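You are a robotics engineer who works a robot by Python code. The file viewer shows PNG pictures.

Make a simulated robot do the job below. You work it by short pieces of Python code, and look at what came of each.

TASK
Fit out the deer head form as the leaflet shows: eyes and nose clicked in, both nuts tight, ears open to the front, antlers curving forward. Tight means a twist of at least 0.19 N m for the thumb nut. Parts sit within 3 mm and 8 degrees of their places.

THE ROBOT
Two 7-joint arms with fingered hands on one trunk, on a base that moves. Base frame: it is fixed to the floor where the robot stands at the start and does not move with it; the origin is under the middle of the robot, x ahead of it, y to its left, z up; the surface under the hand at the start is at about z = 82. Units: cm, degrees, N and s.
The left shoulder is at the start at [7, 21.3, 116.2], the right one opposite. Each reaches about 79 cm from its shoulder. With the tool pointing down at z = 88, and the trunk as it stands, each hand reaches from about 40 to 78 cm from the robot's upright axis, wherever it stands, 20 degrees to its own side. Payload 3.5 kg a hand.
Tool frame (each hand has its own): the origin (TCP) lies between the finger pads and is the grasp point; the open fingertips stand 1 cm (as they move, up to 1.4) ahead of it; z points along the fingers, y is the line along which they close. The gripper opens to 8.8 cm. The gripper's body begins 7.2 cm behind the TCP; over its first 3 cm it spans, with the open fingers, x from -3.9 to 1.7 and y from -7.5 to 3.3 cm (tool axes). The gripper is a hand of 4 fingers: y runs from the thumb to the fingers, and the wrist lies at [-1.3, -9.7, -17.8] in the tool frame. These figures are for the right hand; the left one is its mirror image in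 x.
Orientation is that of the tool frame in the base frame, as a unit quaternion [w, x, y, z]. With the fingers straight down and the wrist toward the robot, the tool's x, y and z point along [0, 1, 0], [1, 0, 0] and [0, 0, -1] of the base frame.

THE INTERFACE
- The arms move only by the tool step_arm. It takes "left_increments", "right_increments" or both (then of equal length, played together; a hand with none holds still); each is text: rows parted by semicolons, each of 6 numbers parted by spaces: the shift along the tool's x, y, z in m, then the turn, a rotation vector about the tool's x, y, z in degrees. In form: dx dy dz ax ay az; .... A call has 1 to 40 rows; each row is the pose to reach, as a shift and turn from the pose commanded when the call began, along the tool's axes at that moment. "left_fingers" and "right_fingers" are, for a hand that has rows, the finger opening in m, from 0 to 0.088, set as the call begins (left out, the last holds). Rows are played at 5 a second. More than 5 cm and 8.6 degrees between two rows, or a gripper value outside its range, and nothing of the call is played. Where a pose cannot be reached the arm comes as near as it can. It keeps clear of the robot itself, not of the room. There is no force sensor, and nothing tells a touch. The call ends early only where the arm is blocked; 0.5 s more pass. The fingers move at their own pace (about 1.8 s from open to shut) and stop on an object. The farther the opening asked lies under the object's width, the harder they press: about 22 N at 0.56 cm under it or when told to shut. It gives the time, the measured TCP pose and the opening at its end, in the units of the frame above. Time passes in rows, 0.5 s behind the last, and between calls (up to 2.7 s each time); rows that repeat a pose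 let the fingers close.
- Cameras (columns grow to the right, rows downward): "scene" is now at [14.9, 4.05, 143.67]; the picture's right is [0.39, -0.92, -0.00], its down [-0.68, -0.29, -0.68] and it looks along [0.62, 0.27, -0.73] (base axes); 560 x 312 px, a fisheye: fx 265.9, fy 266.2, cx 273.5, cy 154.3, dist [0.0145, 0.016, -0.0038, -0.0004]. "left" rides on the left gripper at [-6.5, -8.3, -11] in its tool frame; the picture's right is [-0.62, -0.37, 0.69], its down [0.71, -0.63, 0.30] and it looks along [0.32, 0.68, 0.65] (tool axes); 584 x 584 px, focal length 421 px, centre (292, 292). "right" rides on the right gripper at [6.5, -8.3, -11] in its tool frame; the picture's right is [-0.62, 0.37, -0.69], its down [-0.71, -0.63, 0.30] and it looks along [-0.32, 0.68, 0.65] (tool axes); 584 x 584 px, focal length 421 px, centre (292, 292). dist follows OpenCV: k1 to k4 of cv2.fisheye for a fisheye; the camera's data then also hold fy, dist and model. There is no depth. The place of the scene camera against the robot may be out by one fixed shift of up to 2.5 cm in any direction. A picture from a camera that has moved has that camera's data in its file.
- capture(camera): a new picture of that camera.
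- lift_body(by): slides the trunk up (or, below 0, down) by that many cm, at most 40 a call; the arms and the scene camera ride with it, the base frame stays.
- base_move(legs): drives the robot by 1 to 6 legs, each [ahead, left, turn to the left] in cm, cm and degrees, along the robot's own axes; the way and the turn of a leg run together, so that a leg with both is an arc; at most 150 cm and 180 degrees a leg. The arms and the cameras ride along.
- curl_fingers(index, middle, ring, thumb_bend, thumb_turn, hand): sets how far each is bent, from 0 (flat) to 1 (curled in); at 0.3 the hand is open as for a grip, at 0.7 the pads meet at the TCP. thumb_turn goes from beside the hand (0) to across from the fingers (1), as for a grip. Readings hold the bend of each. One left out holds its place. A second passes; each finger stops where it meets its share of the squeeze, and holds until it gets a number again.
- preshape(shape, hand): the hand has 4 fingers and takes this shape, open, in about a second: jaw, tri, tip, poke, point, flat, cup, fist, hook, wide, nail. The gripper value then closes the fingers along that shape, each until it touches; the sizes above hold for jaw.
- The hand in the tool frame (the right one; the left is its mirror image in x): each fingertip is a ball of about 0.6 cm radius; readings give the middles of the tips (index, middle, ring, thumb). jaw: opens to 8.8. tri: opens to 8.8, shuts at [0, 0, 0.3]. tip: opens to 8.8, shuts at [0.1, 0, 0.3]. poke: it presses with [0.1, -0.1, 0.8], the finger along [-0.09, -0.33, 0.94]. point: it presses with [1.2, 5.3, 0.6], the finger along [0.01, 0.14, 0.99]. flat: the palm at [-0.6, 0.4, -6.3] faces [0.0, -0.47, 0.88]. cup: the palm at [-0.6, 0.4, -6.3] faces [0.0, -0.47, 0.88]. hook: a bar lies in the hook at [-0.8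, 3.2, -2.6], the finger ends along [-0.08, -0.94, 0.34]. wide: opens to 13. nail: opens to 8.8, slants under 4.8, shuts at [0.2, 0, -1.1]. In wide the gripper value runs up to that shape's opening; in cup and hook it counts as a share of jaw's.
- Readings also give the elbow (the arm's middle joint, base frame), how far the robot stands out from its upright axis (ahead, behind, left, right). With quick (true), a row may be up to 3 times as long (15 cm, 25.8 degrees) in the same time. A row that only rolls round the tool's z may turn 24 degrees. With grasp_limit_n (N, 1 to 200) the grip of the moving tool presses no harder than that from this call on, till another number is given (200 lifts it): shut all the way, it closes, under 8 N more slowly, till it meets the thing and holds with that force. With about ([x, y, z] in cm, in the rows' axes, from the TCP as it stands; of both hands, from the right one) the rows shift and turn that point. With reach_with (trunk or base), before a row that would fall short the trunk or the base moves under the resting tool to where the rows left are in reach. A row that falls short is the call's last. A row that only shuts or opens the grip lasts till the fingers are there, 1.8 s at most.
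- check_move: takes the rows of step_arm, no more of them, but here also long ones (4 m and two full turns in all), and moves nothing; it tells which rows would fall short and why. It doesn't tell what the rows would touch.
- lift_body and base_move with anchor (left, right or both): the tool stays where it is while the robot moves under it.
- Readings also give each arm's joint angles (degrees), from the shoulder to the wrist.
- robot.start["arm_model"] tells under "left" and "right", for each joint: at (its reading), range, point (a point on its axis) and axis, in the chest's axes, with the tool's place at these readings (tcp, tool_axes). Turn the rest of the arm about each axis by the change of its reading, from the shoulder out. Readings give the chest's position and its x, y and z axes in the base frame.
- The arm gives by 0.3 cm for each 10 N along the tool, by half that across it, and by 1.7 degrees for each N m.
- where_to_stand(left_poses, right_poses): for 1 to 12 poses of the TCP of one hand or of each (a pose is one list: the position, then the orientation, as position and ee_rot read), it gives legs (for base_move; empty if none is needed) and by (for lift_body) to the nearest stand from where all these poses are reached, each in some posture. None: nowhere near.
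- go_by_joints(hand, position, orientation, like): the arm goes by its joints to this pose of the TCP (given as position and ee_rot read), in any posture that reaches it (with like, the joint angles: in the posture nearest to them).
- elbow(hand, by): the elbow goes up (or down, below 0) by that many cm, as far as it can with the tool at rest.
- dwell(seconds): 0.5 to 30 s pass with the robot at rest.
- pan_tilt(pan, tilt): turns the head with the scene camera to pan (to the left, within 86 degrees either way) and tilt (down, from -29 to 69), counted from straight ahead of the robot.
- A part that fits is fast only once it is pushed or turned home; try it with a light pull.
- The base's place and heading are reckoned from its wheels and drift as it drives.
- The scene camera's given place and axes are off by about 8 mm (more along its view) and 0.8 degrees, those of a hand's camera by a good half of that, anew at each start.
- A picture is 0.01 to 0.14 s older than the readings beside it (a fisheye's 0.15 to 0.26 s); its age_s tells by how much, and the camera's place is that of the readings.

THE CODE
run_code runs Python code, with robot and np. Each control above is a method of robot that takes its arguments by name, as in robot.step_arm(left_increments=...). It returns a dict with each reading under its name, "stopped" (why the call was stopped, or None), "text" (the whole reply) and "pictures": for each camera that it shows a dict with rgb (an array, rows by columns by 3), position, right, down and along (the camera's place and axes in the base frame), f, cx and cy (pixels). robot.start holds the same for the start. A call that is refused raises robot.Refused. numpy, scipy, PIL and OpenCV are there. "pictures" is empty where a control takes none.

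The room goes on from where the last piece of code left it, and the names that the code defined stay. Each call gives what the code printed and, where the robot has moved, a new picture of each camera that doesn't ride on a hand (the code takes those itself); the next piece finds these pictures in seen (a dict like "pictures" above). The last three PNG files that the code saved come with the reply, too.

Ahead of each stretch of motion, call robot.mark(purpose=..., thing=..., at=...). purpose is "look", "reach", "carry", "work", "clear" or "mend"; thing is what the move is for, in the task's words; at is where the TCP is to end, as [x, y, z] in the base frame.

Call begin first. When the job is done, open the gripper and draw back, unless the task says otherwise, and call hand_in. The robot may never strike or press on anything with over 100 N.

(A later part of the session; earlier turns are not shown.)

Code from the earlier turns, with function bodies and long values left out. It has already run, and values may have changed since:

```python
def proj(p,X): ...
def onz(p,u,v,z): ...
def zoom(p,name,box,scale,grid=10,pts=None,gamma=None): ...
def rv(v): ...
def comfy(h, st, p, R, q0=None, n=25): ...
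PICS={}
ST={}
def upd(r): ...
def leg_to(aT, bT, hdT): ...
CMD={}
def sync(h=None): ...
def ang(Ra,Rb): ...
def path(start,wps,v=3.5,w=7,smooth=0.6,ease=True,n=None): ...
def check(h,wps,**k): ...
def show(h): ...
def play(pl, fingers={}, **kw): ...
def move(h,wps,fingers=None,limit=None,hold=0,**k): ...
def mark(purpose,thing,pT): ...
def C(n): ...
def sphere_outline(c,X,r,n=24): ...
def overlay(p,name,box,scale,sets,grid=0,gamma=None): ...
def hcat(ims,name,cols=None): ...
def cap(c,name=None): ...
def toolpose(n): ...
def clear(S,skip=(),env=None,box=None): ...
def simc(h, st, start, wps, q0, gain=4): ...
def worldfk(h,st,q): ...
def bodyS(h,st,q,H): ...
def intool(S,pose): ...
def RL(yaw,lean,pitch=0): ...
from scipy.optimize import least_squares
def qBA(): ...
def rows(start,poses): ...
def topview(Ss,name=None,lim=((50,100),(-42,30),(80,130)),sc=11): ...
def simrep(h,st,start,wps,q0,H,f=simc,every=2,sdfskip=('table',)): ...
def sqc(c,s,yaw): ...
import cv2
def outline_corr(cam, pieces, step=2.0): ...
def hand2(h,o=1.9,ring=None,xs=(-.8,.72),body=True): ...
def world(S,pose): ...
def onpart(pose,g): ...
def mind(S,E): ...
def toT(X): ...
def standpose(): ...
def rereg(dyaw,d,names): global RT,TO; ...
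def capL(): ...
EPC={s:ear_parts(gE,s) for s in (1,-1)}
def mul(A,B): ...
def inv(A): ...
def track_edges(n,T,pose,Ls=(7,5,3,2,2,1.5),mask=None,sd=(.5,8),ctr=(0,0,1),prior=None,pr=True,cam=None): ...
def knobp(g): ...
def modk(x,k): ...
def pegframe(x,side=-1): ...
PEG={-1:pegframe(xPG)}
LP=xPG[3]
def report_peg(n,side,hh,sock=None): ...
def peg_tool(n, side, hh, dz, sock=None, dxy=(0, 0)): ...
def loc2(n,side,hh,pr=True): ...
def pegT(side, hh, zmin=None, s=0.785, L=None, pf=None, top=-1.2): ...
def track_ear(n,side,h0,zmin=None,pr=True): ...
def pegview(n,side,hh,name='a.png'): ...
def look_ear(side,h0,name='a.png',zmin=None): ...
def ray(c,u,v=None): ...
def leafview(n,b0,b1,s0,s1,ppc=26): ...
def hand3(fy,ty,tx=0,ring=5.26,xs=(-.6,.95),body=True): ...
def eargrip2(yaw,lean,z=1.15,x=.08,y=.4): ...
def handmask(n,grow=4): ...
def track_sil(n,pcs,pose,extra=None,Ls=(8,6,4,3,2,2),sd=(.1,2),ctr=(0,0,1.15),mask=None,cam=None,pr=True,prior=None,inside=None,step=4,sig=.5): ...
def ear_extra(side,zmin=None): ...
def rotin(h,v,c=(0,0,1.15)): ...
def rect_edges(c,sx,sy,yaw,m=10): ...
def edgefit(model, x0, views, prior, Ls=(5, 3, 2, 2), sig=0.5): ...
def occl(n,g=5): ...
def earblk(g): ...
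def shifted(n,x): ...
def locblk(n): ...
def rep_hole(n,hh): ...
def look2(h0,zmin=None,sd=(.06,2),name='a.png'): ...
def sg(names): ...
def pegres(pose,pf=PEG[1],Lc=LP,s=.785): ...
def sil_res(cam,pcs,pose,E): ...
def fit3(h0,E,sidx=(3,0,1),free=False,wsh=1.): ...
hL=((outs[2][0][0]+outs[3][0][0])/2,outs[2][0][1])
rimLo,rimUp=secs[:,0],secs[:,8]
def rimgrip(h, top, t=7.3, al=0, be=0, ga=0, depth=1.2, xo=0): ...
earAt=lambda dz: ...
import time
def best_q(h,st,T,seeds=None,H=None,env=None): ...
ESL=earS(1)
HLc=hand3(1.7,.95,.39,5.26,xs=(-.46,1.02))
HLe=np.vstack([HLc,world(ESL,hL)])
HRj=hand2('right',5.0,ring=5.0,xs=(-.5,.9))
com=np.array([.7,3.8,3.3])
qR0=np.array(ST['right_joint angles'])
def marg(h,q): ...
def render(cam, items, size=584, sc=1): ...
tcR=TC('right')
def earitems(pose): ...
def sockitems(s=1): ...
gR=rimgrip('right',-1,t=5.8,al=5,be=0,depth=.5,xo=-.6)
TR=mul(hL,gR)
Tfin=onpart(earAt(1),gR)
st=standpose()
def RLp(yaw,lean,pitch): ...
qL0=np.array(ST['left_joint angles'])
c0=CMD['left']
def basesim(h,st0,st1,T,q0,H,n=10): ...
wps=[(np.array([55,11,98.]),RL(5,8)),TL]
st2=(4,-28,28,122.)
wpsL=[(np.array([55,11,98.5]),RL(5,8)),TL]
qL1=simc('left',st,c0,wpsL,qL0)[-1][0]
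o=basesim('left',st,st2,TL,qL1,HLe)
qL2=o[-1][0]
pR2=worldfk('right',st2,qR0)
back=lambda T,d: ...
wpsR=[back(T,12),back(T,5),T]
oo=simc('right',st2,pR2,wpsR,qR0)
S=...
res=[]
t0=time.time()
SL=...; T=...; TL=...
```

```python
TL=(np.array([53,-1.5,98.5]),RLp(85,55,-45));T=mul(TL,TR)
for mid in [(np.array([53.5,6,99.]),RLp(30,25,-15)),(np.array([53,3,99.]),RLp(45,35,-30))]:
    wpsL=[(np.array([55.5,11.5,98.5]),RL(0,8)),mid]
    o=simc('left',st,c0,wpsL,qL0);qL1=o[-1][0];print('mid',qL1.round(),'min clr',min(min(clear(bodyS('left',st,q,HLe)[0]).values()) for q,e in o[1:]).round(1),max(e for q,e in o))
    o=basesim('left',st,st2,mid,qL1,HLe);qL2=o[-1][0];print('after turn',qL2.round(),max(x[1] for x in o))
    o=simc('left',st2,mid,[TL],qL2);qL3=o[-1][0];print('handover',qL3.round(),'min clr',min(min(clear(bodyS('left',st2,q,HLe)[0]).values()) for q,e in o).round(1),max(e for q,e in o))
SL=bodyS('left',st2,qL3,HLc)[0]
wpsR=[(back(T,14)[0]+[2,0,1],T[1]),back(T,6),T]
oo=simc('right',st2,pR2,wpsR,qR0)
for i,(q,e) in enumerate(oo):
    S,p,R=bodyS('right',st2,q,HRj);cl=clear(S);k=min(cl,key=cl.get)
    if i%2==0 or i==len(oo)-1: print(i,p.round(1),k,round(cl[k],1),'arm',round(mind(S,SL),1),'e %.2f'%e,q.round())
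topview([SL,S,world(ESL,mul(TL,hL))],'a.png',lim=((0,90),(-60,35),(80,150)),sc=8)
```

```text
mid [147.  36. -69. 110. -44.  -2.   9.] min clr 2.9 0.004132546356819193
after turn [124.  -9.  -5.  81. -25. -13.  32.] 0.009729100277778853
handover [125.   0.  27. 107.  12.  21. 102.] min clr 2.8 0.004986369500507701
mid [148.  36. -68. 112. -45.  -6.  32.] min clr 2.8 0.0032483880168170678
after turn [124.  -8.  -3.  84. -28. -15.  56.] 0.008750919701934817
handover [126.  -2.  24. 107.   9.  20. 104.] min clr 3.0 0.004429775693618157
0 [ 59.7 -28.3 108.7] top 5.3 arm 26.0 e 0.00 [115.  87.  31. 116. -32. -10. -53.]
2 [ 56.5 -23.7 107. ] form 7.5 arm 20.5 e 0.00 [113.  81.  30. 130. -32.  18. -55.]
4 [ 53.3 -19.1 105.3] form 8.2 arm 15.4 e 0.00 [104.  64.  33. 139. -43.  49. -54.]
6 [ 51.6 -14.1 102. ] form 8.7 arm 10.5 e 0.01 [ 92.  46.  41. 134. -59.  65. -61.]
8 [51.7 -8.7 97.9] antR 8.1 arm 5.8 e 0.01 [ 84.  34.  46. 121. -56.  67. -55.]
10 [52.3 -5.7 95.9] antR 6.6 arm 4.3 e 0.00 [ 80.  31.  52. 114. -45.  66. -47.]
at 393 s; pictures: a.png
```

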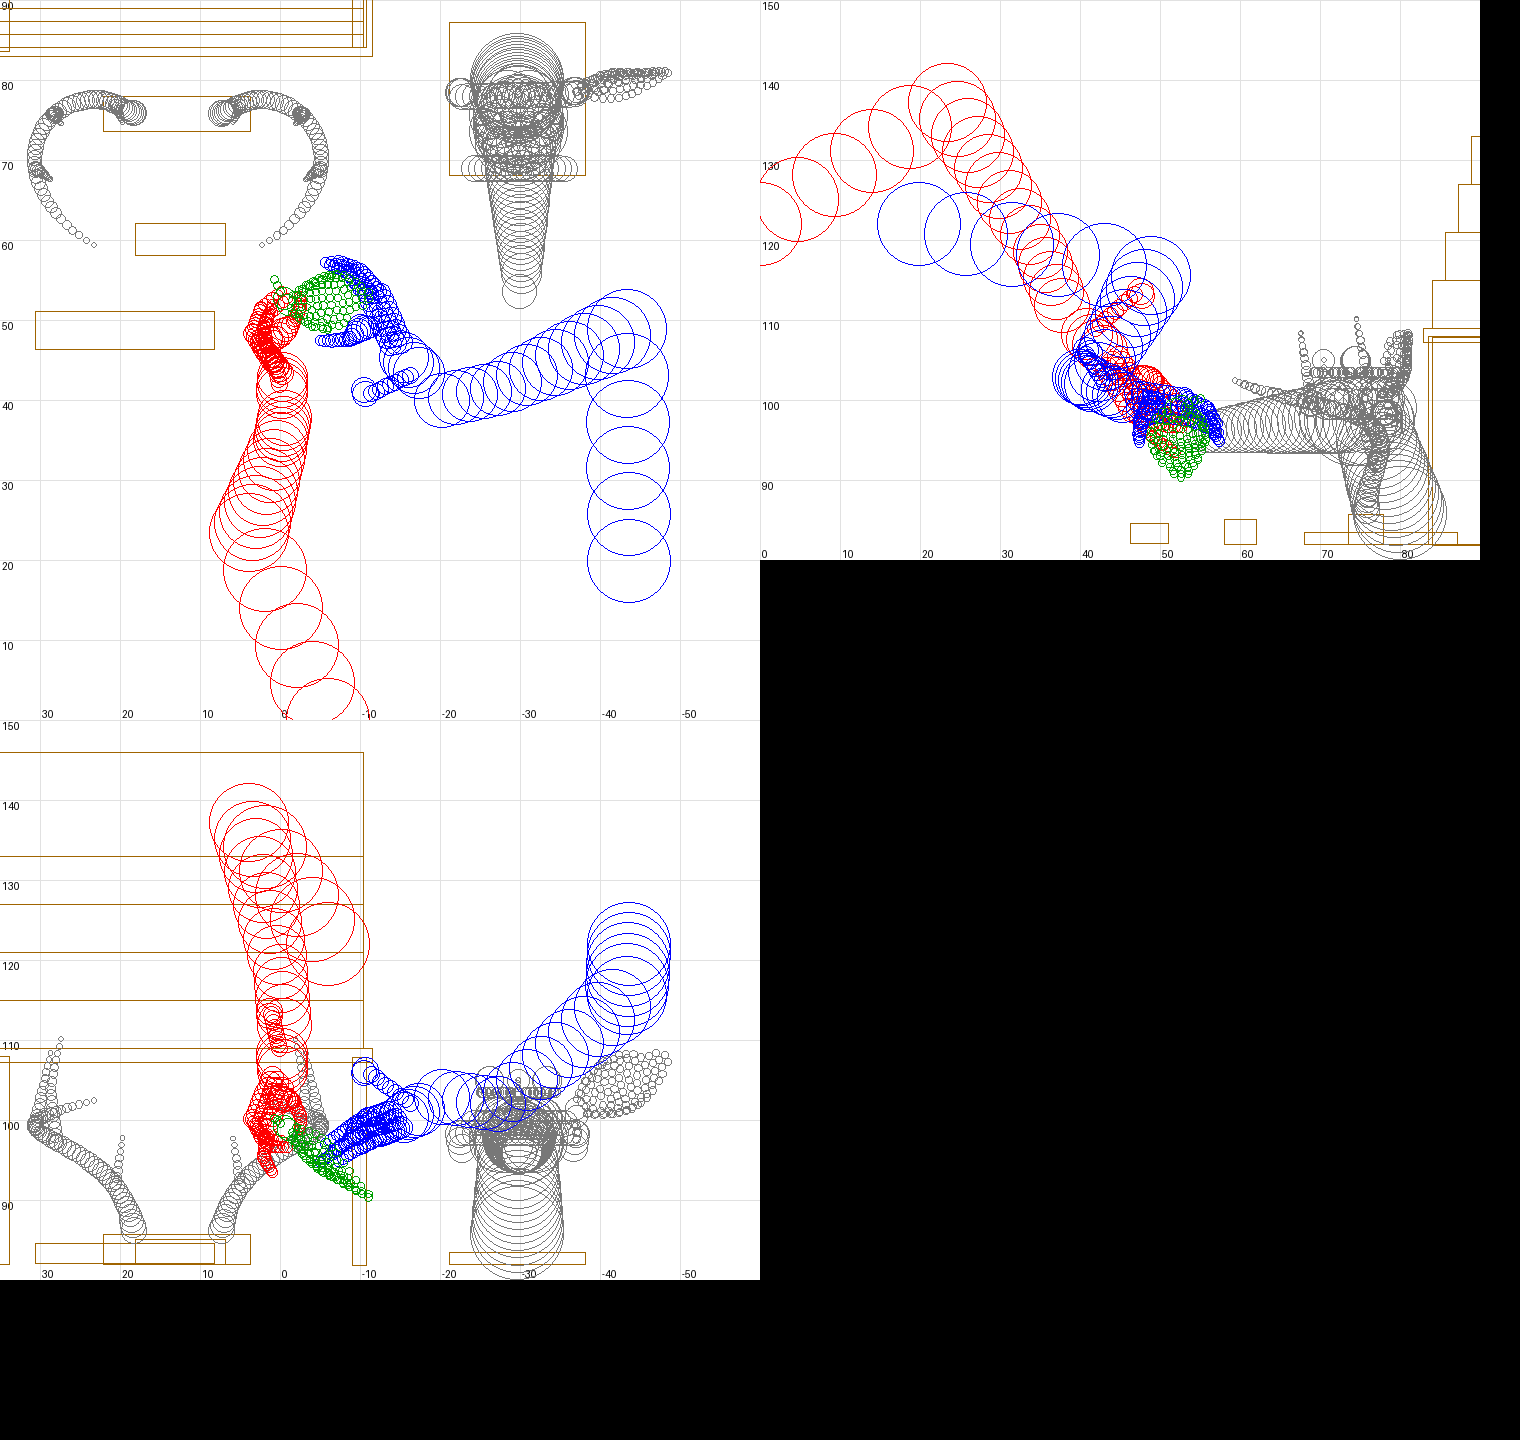

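```python
mid=(np.array([53,3.5,99.]),RLp(45,35,-30));wpsL=[(np.array([55.5,11.5,98.5]),RL(0,8)),mid]
HRe=np.vstack([hand2('right',4.1,ring=4.0,xs=(-.5,.9)),intool(ESL,gR)])
for st2 in ((1.53,-30.38,31,122.),(3,-29,30,122.)):
    pR2=worldfk('right',st2,qR0)
    qL1=simc('left',st,c0,wpsL,qL0)[-1][0];o=basesim('left',st,st2,mid,qL1,HLe);qL2=o[-1][0];qL3=simc('left',st2,mid,[TL],qL2)[-1][0];print(st2,'L',qL2.round(),qL3.round())
    oo=simc('right',st2,pR2,wpsR,qR0);print(' R max elbow',max(q[3] for q,e in oo).round(),oo[-1][0].round(),'clr',min(min(clear(bodyS('right',st2,q,HRj)[0]).values()) for q,e in oo).round(1))
    qa=oo[-1][0];Tpre=onpart(earAt(5),gR);qb=comfy('right',st2,*Tpre,q0=[124,12,2,74,19,-4,-129],n=12)[1]
    for f in np.linspace(0,1,9):
        q=qa+(qb-qa)*f;S,p,R=bodyS('right',st2,q,HRe);cl=clear(S);k=min(cl,key=cl.get);print('   ',p.round(1),R[:,2].round(1),k,round(cl[k],1),q.round())
print('turn',ang(T[1],Tpre[1]))
```

```text
(1.53, -30.38, 31, 122.0) L [116.  -7.  -2.  67. -29. -24.  58.] [122.  -3.  25.  97.   8.  13. 100.]
 R max elbow 135.0 [ 85.  32.  51. 110. -29.  66. -29.] clr 6.6
    [52.3 -5.7 95.9] [ 0.2  0.8 -0.6] antR 4.2 [ 85.  32.  51. 110. -29.  66. -29.]
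    [52.9 -4.  93.6] [ 0.1  0.7 -0.7] antR 6.5 [ 90.  28.  46. 104. -22.  55. -42.]
    [54.8 -3.8 91.4] [ 0.2  0.5 -0.9] antR 6.1 [ 94.  24.  41.  97. -15.  45. -54.]
    [57.9 -4.7 90.1] [ 0.3  0.3 -0.9] table 3.8 [ 98.  21.  37.  91.  -7.  35. -67.]
    [62.1 -6.6 90.2] [ 0.5  0.1 -0.9] table 2.1 [103.  17.  32.  84.  -0.  24. -80.]
    [67.  -9.2 92.1] [ 0.7 -0.1 -0.8] antR 1.3 [107.  13.  27.  78.   7.  14. -93.]
    [ 71.7 -12.1  96.2] [ 0.8 -0.2 -0.6] antR 0.4 [ 112.   10.   22.   72.   14.    3. -106.]
    [ 75.8 -15.  102.1] [ 0.9 -0.2 -0.4] form 1.8 [ 116.    6.   18.   65.   21.   -7. -119.]
    [ 78.5 -17.8 109.4] [ 0.9 -0.3 -0.3] form 2.1 [ 120.    2.   13.   59.   28.  -17. -132.]
(3, -29, 30, 122.0) L [120.  -8.  -2.  76. -28. -20.  57.] [124.  -3.  26. 102.   9.  17. 102.]
 R max elbow 138.0 [ 82.  32.  51. 113. -40.  67. -41.] clr 6.1
    [52.3 -5.7 95.9] [ 0.2  0.8 -0.6] antR 4.2 [ 82.  32.  51. 113. -40.  67. -41.]
    [52.5 -3.3 94.3] [ 0.1  0.7 -0.7] antR 6.2 [ 87.  29.  47. 107. -31.  57. -53.]
    [53.9 -2.4 92.5] [ 0.2  0.5 -0.8] antR 5.4 [ 92.  25.  43. 101. -23.  47. -64.]
    [56.7 -2.8 91.1] [ 0.3  0.3 -0.9] antR 4.6 [ 97.  22.  38.  95. -14.  37. -76.]
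    [60.8 -4.5 90.9] [ 0.5  0.2 -0.8] table 2.9 [103.  18.  34.  89.  -5.  27. -87.]
    [65.8 -7.1 92.5] [ 0.7  0.  -0.7] antR -0.2 [108.  15.  29.  83.   4.  17. -99.]
    [ 70.9 -10.4  96.2] [ 0.8 -0.1 -0.6] antR -0.7 [ 113.   11.   25.   78.   13.    7. -110.]
    [ 75.4 -14.  101.9] [ 0.9 -0.2 -0.4] form 2.7 [ 118.    7.   21.   72.   22.   -3. -122.]
    [ 78.5 -17.8 109.4] [ 0.9 -0.3 -0.3] form 2.1 [ 123.    4.   16.   66.   30.  -13. -133.]
turn 176.47946855830696
at 393 s; pictures: none, as the robot has not moved
```

```python
mark('mend','ear',mid[0])
r=move('left',wpsL,v=2.5,w=6)
show('left');n=capL();print(n,ST['left_fingertips'],ST['left_bend'],ST['left_elbow'])
hcat([zoom(PICS['L127'],None,(150,200,450,584),2.4,0,gamma=.8),zoom(PICS[n],None,(150,200,450,584),2.4,0,gamma=.8)],'a.png')
```

```text
left at [53.09  3.54 98.93] err [ 0.09  0.04 -0.07] rot err [-0.24  0.13  0.17] open 1.67 q [152.4, 38.6, -67.3, 111.7, -40.3, -7.7, 30.6]
left at [53.09  3.54 98.93] err [ 0.09  0.04 -0.07] rot err [-0.24  0.13  0.17] open 1.67 q [152.4, 38.6, -67.3, 111.7, -40.3, -7.7, 30.6]
L128 [[-0.56, 2.02, 0.62], [1.02, 1.33, 0.55], [2.35, 5.26, -0.05], [0.39, -0.95, 0.05]] [0.54, 0.61, 0.27, 0.66, 1.0] [32.69, 12.87, 140.51]
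at 397 s; pictures: scene, a.png
```

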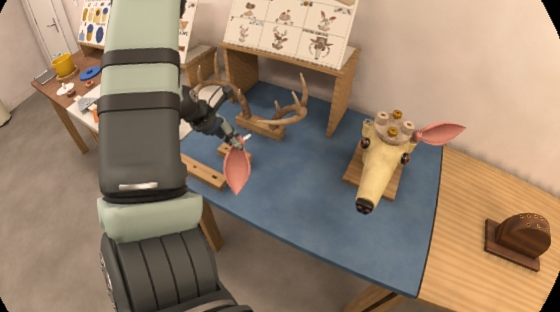

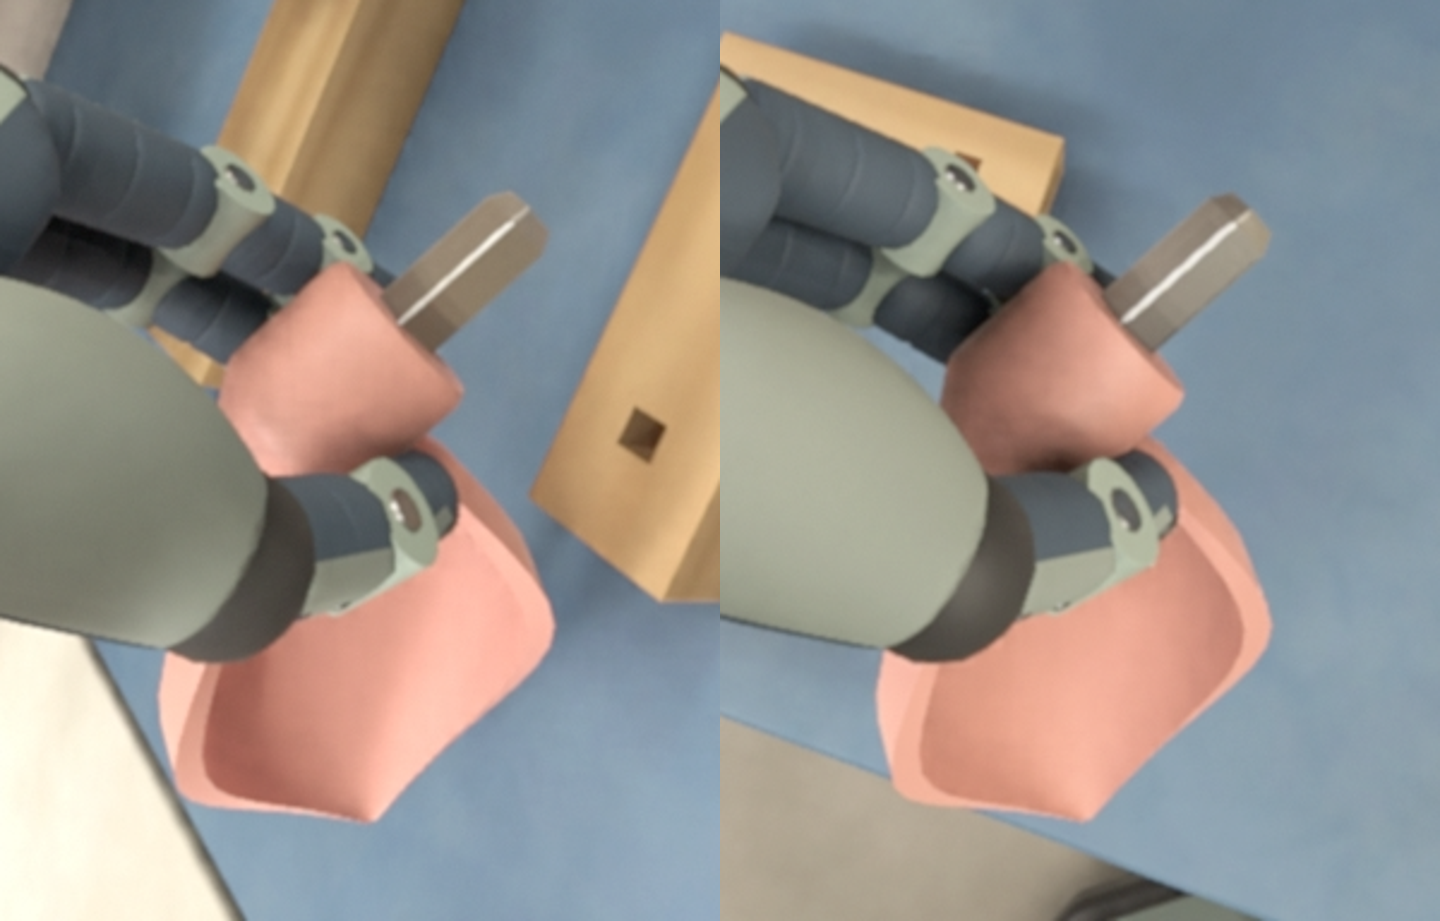

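```python
st2=(2,-30,30,122.)
for f in np.linspace(.6,1.08,5):
    s_=tuple(np.array(st)*(1-f)+np.array(st2)*f);S=bodyS('right',s_,qR0,hand2('right',2.6))[0];cl=clear(S);k=min(cl,key=cl.get);print(round(s_[2]),k,round(cl[k],1))
    assert cl[k]>3.5
leg=leg_to(*st2[:3]);print(leg)
r=robot.base_move(legs=[leg],anchor='left');upd(r);print(r['stopped'],r['text'][:600])
sync();show('left');show('right');print(standpose())
n=capL();print(n,ST['left_fingertips'])
zoom(PICS[n],'a.png',(0,0,584,584),1.6,0,gamma=.8)
```

```text
8 form 19.7
15 form 14.5
21 form 10.6
28 form 8.0
34 top 7.4
[0.5274661448175467, 0.41580663648045463, 55.203928158748745]
None time: 405.0
left_position: [49.12, 21.96, 98.93]
left_ee_rot: [0.231, 0.116, 0.918, -0.302]
left_opening: 1.65
left_shape: fingers
left_bend: [0.54, 0.61, 0.27, 0.66, 1.0]
left_fingertips: [[-0.56, 2.02, 0.62], [1.02, 1.33, 0.55], [2.35, 5.26, -0.05], [0.39, -0.95, 0.05]]
left_joint angles: [119.0, -5.7, 1.4, 72.5, -24.3, -22.4, 55.1]
left_elbow: [20.09, 10.8, 133.6]
right_position: [65.6, -6.38, 108.7]
right_ee_rot: [-0.36, 0.193, 0.798, 0.443]
right_opening: 3.96
right_shape: nail
right_bend: [0.6, 0.93, 0.95, 0.4, 1.0]
right_fingertips: [[0.13, 2.56, -1.16], [-0.71, -0.3, -3.9], [-2.11, -0.
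left at [53.69  2.61 98.93] err [0. 0. 0.] rot err [0. 0. 0.] open 1.65 q [119.0, -5.7, 1.4, 72.5, -24.3, -22.4, 55.1]
right at [ 58.74 -29.78 108.7 ] err [0. 0. 0.] rot err [0. 0. 0.] open 3.96 q [114.8, 87.1, 30.4, 111.8, -34.0, -15.9, -52.3]
(2.124881137969342, -29.867444580257533, 29.36100735652751, 122.05)
L129 [[-0.56, 2.02, 0.62], [1.02, 1.33, 0.55], [2.35, 5.26, -0.05], [0.39, -0.95, 0.05]]
at 405 s; pictures: scene, a.png
```

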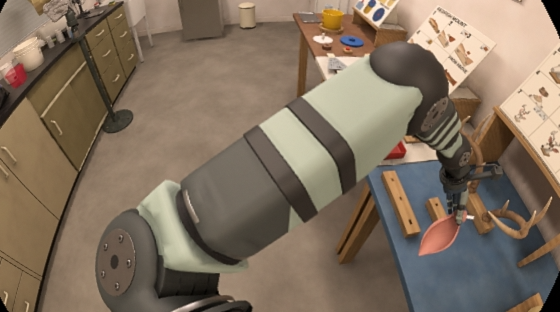

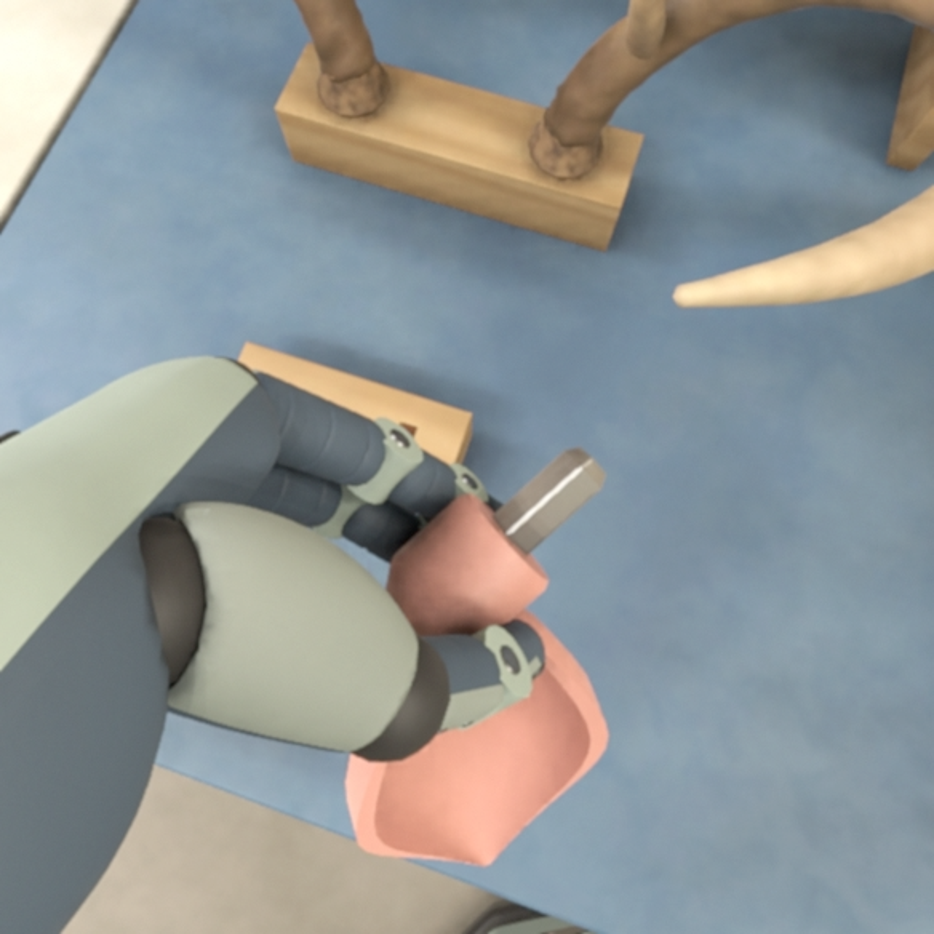

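```python
g0=cv2.cvtColor(PICS['L128']['rgb'].astype('uint8'),cv2.COLOR_RGB2GRAY);g1=cv2.cvtColor(PICS['L129']['rgb'].astype('uint8'),cv2.COLOR_RGB2GRAY)
# corners with known heights
pts={'antblk tr':(402,84,85.8),'antblk br':(379,155,82.05),'antblk tl':(173,68,85.8),'antblk bl':(184,100,82.05),'earblk tr':(295,258,85.19),'earblk tl':(154,214,85.19),'leg':(568,106,82.05),'tip':(422,184,102.5)}
p1=np.array([v[:2] for v in pts.values()],'float32')
p0,ok,err=cv2.calcOpticalFlowPyrLK(g1,g0,p1[:,None],None,winSize=(25,25),maxLevel=3)
c0_,c1_=C('L128'),C('L129');X=np.array([onz(c0_,*p0[i,0],v[2]) for i,v in enumerate(pts.values())])
print((p0[:,0]-p1).round(1).tolist(),X.round(1))
ch=toT(ST['chest position'])
def camshift(c,x):
    Rz=rv([0,0,x[2]]);d=dict(c);d['position']=Rz@(c['position']-ch)+ch+[x[0],x[1],0]
    for k in('right','down','along'): d[k]=Rz@c[k]
    return d
s_=least_squares(lambda x:(proj(camshift(c1_,x),X)-p1).ravel(),np.zeros(3));print(s_.x,np.abs(s_.fun).max(),np.sqrt(np.diag(np.linalg.inv(s_.jac.T@s_.jac)))*.5)
print(camshift(c1_,s_.x)['position'],c0_['position'],c1_['position'])
nR=cap('right','R38');zoom(PICS['R38'],'a.png',(0,0,584,584),1.6,0,gamma=.8)
```

```text
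[[-3.299999952316284, 0.6000000238418579], [-2.5999999046325684, -0.30000001192092896], [-2.0, -1.0], [-48.599998474121094, -61.400001525878906], [-2.200000047683716, -0.4000000059604645], [-1.399999976158142, -0.30000001192092896], [-2.299999952316284, -0.10000000149011612], [-0.20000000298023224, -0.800000011920929]] [[ 77.9   3.8  85.8]
 [ 73.8   3.7  82. ]
 [ 73.4  21.5  85.8]
 [ 78.1  28.3  82. ]
 [ 61.6   7.1  85.2]
 [ 61.4  17.9  85.2]
 [ 84.2 -10.8  82. ]
 [ 59.2   2.3 102.5]]
[0.19 0.09 1.1 ] 58.617275542040545 [0.03 0.06 0.05]
[ 52.04   4.03 113.79] [ 51.86   3.88 113.77] [ 52.48   2.98 113.79]
at 405 s; pictures: a.png
```

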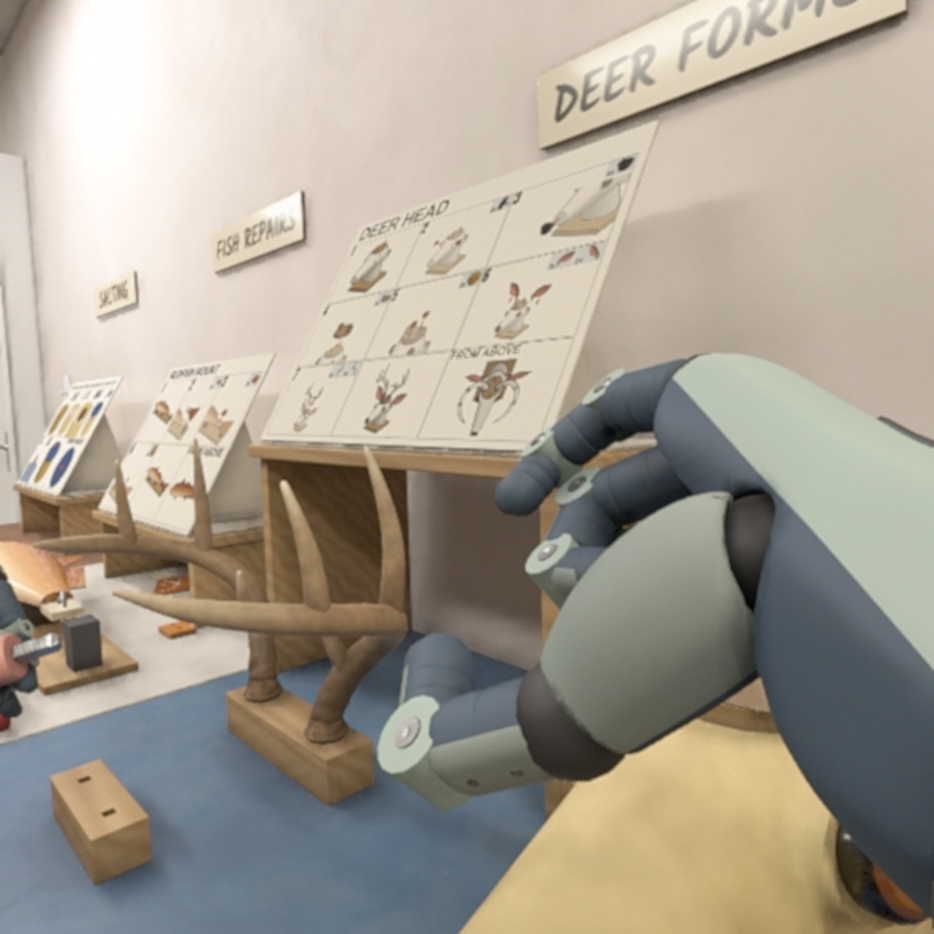

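```python
k=[0,1,2,4,5,6,7]
s_=least_squares(lambda x:(proj(camshift(c1_,x),X[k])-p1[k]).ravel(),np.zeros(3));print(s_.x,np.abs(s_.fun).max())
rereg(s_.x[2],[s_.x[0],s_.x[1],0],['L129','R38']);st=standpose();print(st);show('left');show('right')
f=np.array(ST['right_fingertips'])
nom=dict(tcR);nom['position']=np.array([6.5,-8.3,-11.])
cR=C('R38')
W=np.array([[59.86+sa*1.82,12.59+sb*5.52,85.19] for sa in(-1,1) for sb in(-1,1)]+[[59.2,2.3,102.5],[77.9,3.8,85.8],[73.8,3.7,82.05],[73.4,21.5,85.8]])
overlay(PICS['R38'],'a.png',(0,250,420,584),3.5,[np.vstack([sphere_outline(tcR,f[i],.62,24) for i in(0,3)]),np.vstack([sphere_outline(nom,f[i],.62,24) for i in(0,3)]),proj(cR,W)],gamma=.8)
```

```text
[-0.17  0.13  0.8 ] 1.3287168413730797
(1.9543769088859375, -29.735166431309477, 30.162727680355303, 122.05)
left at [53.06  3.46 98.93] err [0. 0. 0.] rot err [0. 0. 0.] open 1.65 q [119.0, -5.7, 1.4, 72.5, -24.3, -22.4, 55.1]
right at [ 58.57 -28.85 108.7 ] err [0. 0. 0.] rot err [0. 0. 0.] open 3.96 q [114.8, 87.1, 30.4, 111.8, -34.0, -15.9, -52.3]
at 405 s; pictures: a.png
```

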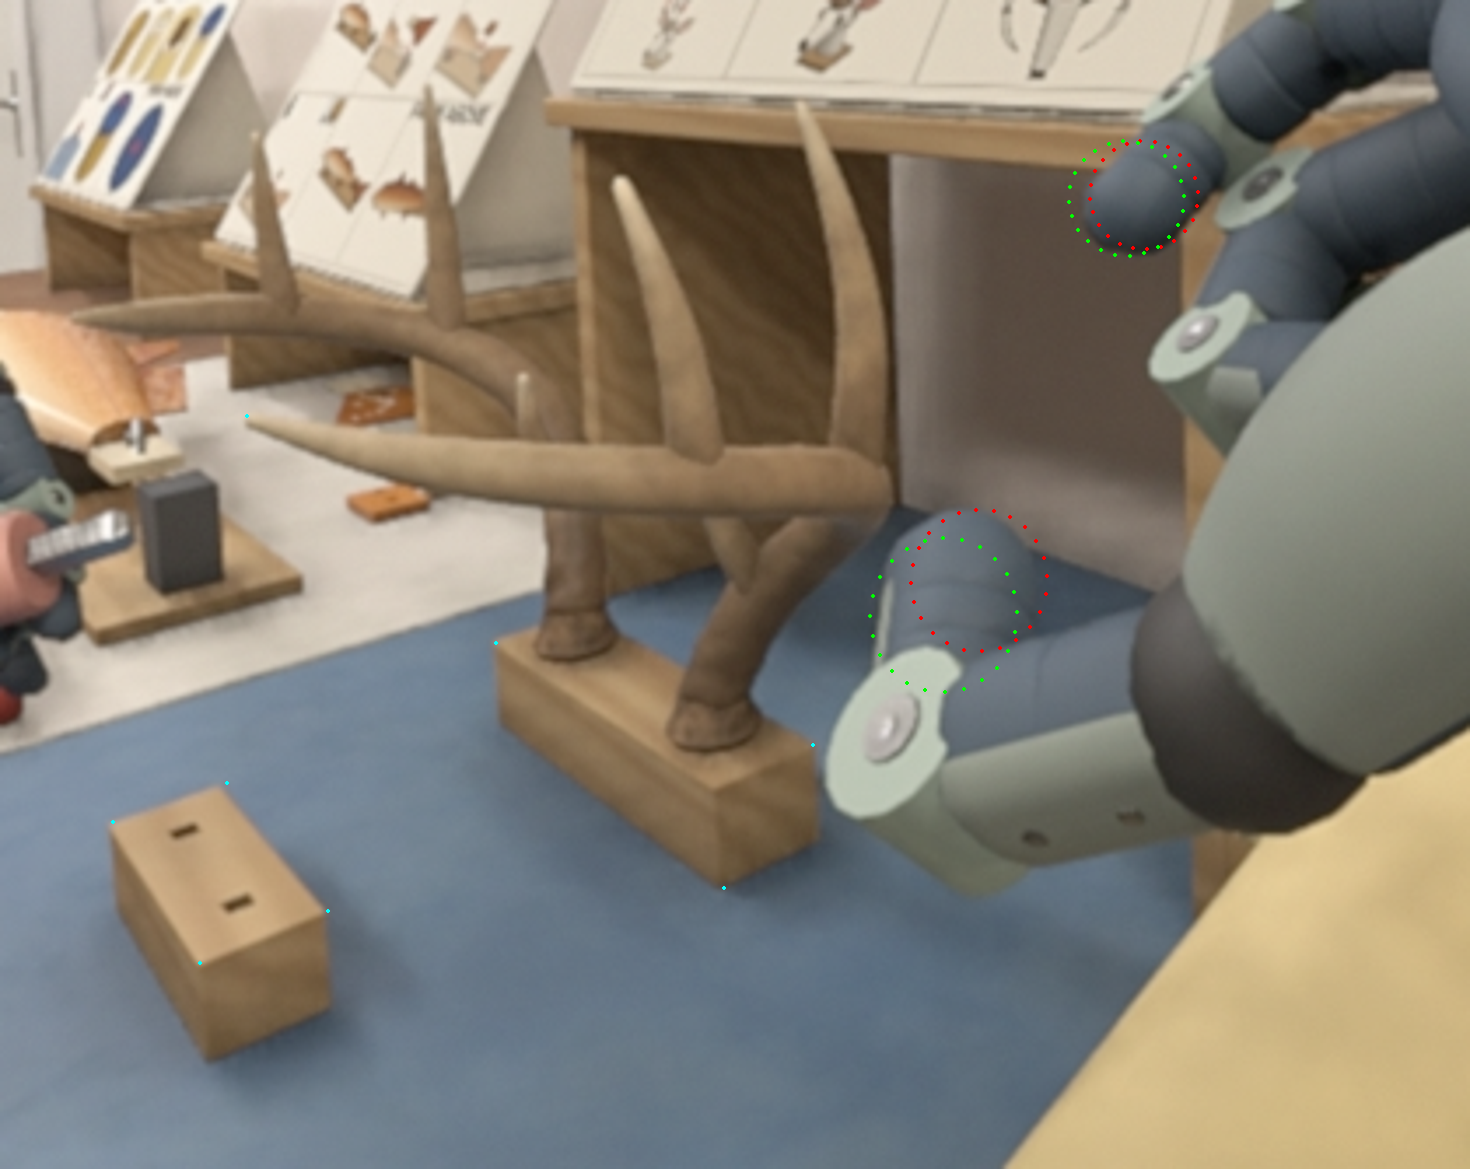

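```python
qL=np.array(ST['left_joint angles']);qR=np.array(ST['right_joint angles'])
wR=[(back(T,14)[0]+[2,0,1],T[1]),back(T,7)]
N=14
pl=path(CMD['left'],[TL],n=N);pr=path(CMD['right'],wR,n=N)
ol=[];q=qL
for P in pl: q=simc('left',st,P,[P],q)[-1][0];ol.append(q)
q=qR
for i,P in enumerate(pr):
    q=simc('right',st,P,[P],q)[-1][0];SR=bodyS('right',st,q,HRj)[0];SL=bodyS('left',st,ol[i],HLe)[0];cl=clear(SR);k=min(cl,key=cl.get);c2=clear(SL);k2=min(c2,key=c2.get)
    print(i,k,round(cl[k],1),k2,round(c2[k2],1),'arms',round(mind(SR,SL),1),q.round(),ol[i].round())
r=robot.check_move(left_increments=rows(CMD['left'],pl),right_increments=rows(CMD['right'],pr));print(r['text'])
r=robot.check_move(right_increments=rows(CMD['right'],pr+path(back(T,7),[T])));print(r['text'])
print(max(ang(a[1],b[1]) for a,b in zip(pl,pl[1:])),max(ang(a[1],b[1]) for a,b in zip(pr,pr[1:])),max(np.linalg.norm(a[0]-b[0]) for a,b in zip(pr,pr[1:])))
```

```text
0 top 6.4 antR 3.0 arms 29.4 [114.  86.  30. 113. -34. -12. -52.] [119.  -5.   3.  73. -23. -22.  56.]
1 top 6.9 antR 3.0 arms 27.2 [114.  86.  30. 118. -32.  -4. -53.] [120.  -5.   5.  76. -20. -19.  58.]
2 form 7.2 antR 3.0 arms 25.1 [114.  84.  30. 122. -32.   4. -54.] [121.  -4.   7.  79. -18. -15.  61.]
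3 form 7.7 antR 3.0 arms 23.0 [113.  82.  30. 126. -32.  12. -54.] [121.  -3.   8.  82. -15. -12.  63.]
4 form 7.7 antR 3.0 arms 21.0 [112.  78.  30. 129. -34.  21. -53.] [122.  -3.  10.  85. -13.  -9.  66.]
5 form 7.8 antR 3.1 arms 19.2 [110.  74.  31. 132. -36.  30. -52.] [122.  -2.  12.  87. -11.  -6.  70.]
6 form 7.9 antR 3.2 arms 17.5 [108.  69.  32. 134. -37.  39. -51.] [123.  -2.  14.  89.  -8.  -2.  73.]
7 form 8.2 antR 3.3 arms 15.9 [107.  64.  34. 136. -38.  48. -48.] [123.  -1.  16.  92.  -5.   1.  77.]
8 form 8.4 antR 3.4 arms 14.4 [105.  59.  36. 136. -38.  56. -45.] [123.  -1.  18.  93.  -3.   4.  81.]
9 form 8.6 antR 3.6 arms 12.9 [103.  54.  37. 135. -39.  61. -43.] [123.  -1.  20.  95.   0.   7.  85.]
10 form 8.6 antR 3.8 arms 10.5 [ 99.  49.  39. 132. -42.  64. -43.] [123.  -1.  22.  97.   3.  10.  89.]
11 form 8.9 antR 4.0 arms 7.9 [ 96.  44.  39. 129. -45.  66. -44.] [122.  -1.  25.  98.   6.  13.  94.]
12 form 9.3 antR 4.1 arms 6.0 [ 94.  41.  40. 126. -47.  67. -44.] [122.  -1.  26.  99.   9.  14.  98.]
13 form 9.5 antR 4.2 arms 5.3 [ 93.  39.  40. 125. -48.  67. -44.] [122.  -1.  27.  99.  10.  15.  99.]
every row is in reach
left fingertips at the last pose, as now bent (base frame): [[51.0, 19.0, 97.1], [50.5, 17.6, 96.6], [48.7, 19.4, 93.3], [50.7, 16.4, 98.9]]
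right fingertips at the last pose, as now bent (base frame): [[55.0, 7.2, 100.9], [52.8, 3.7, 101.2], [53.1, 2.2, 100.5], [50.0, 5.7, 99.9]]
every row is in reach
right fingertips at the last pose, as now bent (base frame): [[54.0, 12.9, 97.0], [51.9, 9.4, 97.4], [52.2, 8.0, 96.6], [49.1, 11.5, 96.1]]
4.488421265907302 4.219645230452272 2.0912070583136133
at 405 s; pictures: scene
```

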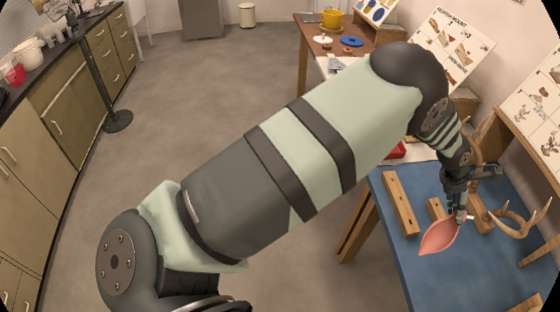

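```python
mark('mend','ear',back(T,7)[0])
upd(robot.pan_tilt(pan=-8,tilt=48))
upd(robot.preshape(shape='jaw',hand='right'))
N=11
pl=path(CMD['left'],[TL],n=N);pr=path(CMD['right'],wR,n=N)
r=play({'left':pl,'right':pr})
show('left');show('right');n=capL();cap('right','R39');print(n,ST['left_fingertips'],ST['right_fingertips'],ST['right_opening'])
hcat([zoom(PICS[n],None,(0,0,584,584),1.5,0,gamma=.8),zoom(PICS['R39'],None,(0,0,584,584),1.5,0,gamma=.8)],'a.png')
```

```text
left at [52.92 -1.19 98.36] err [-0.08  0.31 -0.14] rot err [ 0.04 -0.32  0.11] open 1.64 q [124.5, -6.9, 19.8, 100.0, 3.2, 16.1, 104.7]
right at [ 50.87 -11.5  100.  ] err [-0.22 -0.05  0.28] rot err [-0.16  0.27  0.32] open 8.69 q [93.1, 39.6, 39.4, 126.1, -50.5, 66.8, -46.5]
left at [52.92 -1.19 98.36] err [-0.08  0.31 -0.14] rot err [ 0.04 -0.32  0.11] open 1.64 q [124.5, -6.9, 19.8, 100.0, 3.2, 16.1, 104.7]
right at [ 50.87 -11.5  100.  ] err [-0.22 -0.05  0.28] rot err [-0.16  0.27  0.32] open 8.69 q [93.1, 39.6, 39.4, 126.1, -50.5, 66.8, -46.5]
L130 [[-0.56, 2.02, 0.62], [1.02, 1.33, 0.55], [2.35, 5.26, -0.05], [0.36, -0.99, 0.04]] [[0.44, 4.8, 0.26], [-0.91, 5.0, 0.3], [-2.24, 5.07, -0.01], [0.08, -5.07, 0.09]] 8.69
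at 411 s; pictures: scene, a.png
```

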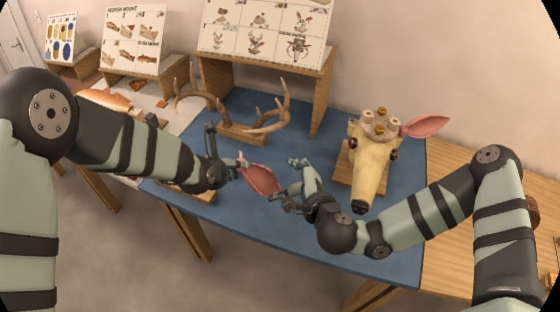

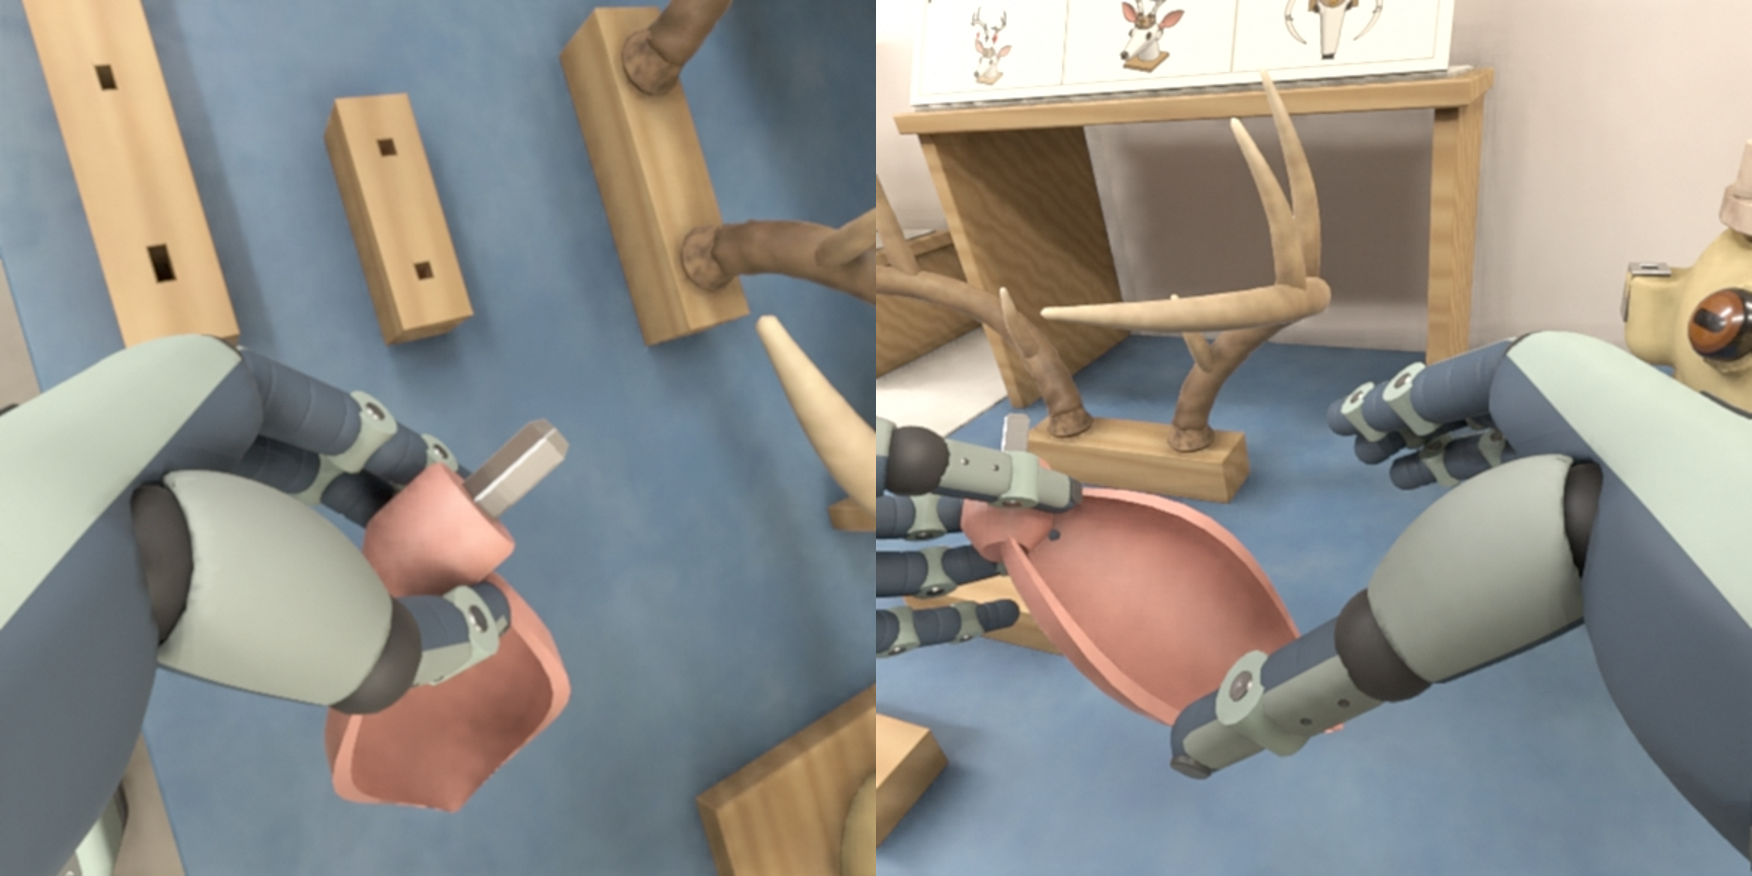

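```python
cL,cR=C('L130'),C('R39');wE=mul(toolpose('L130'),hL)
def ear_ov(n,cam,pose,box,sc,extra=[]):
    o=outline_corr(cam,[Q@pose[1].T+pose[0] for Q in EPC[1]],4)[3];hp=mul(pose,PEG[1])
    pg=proj(cam,np.vstack([sqc([0,0,z],.785,0) for z in np.linspace(-LP,0,8)])@hp[1].T+hp[0])
    rm=proj(cam,np.vstack([rimLo,rimUp])@pose[1].T+pose[0])
    return overlay(PICS[n],None,box,sc,[o,rm,pg]+extra,gamma=.8)
ear_ov('R39',cR,wE,(20,250,340,520),5).save('a.png')
zoom(PICS['R39'],'b.png',(40,260,180,400),9,10,gamma=.8)
```

```text
at 411 s; pictures: a.png, b.png
```

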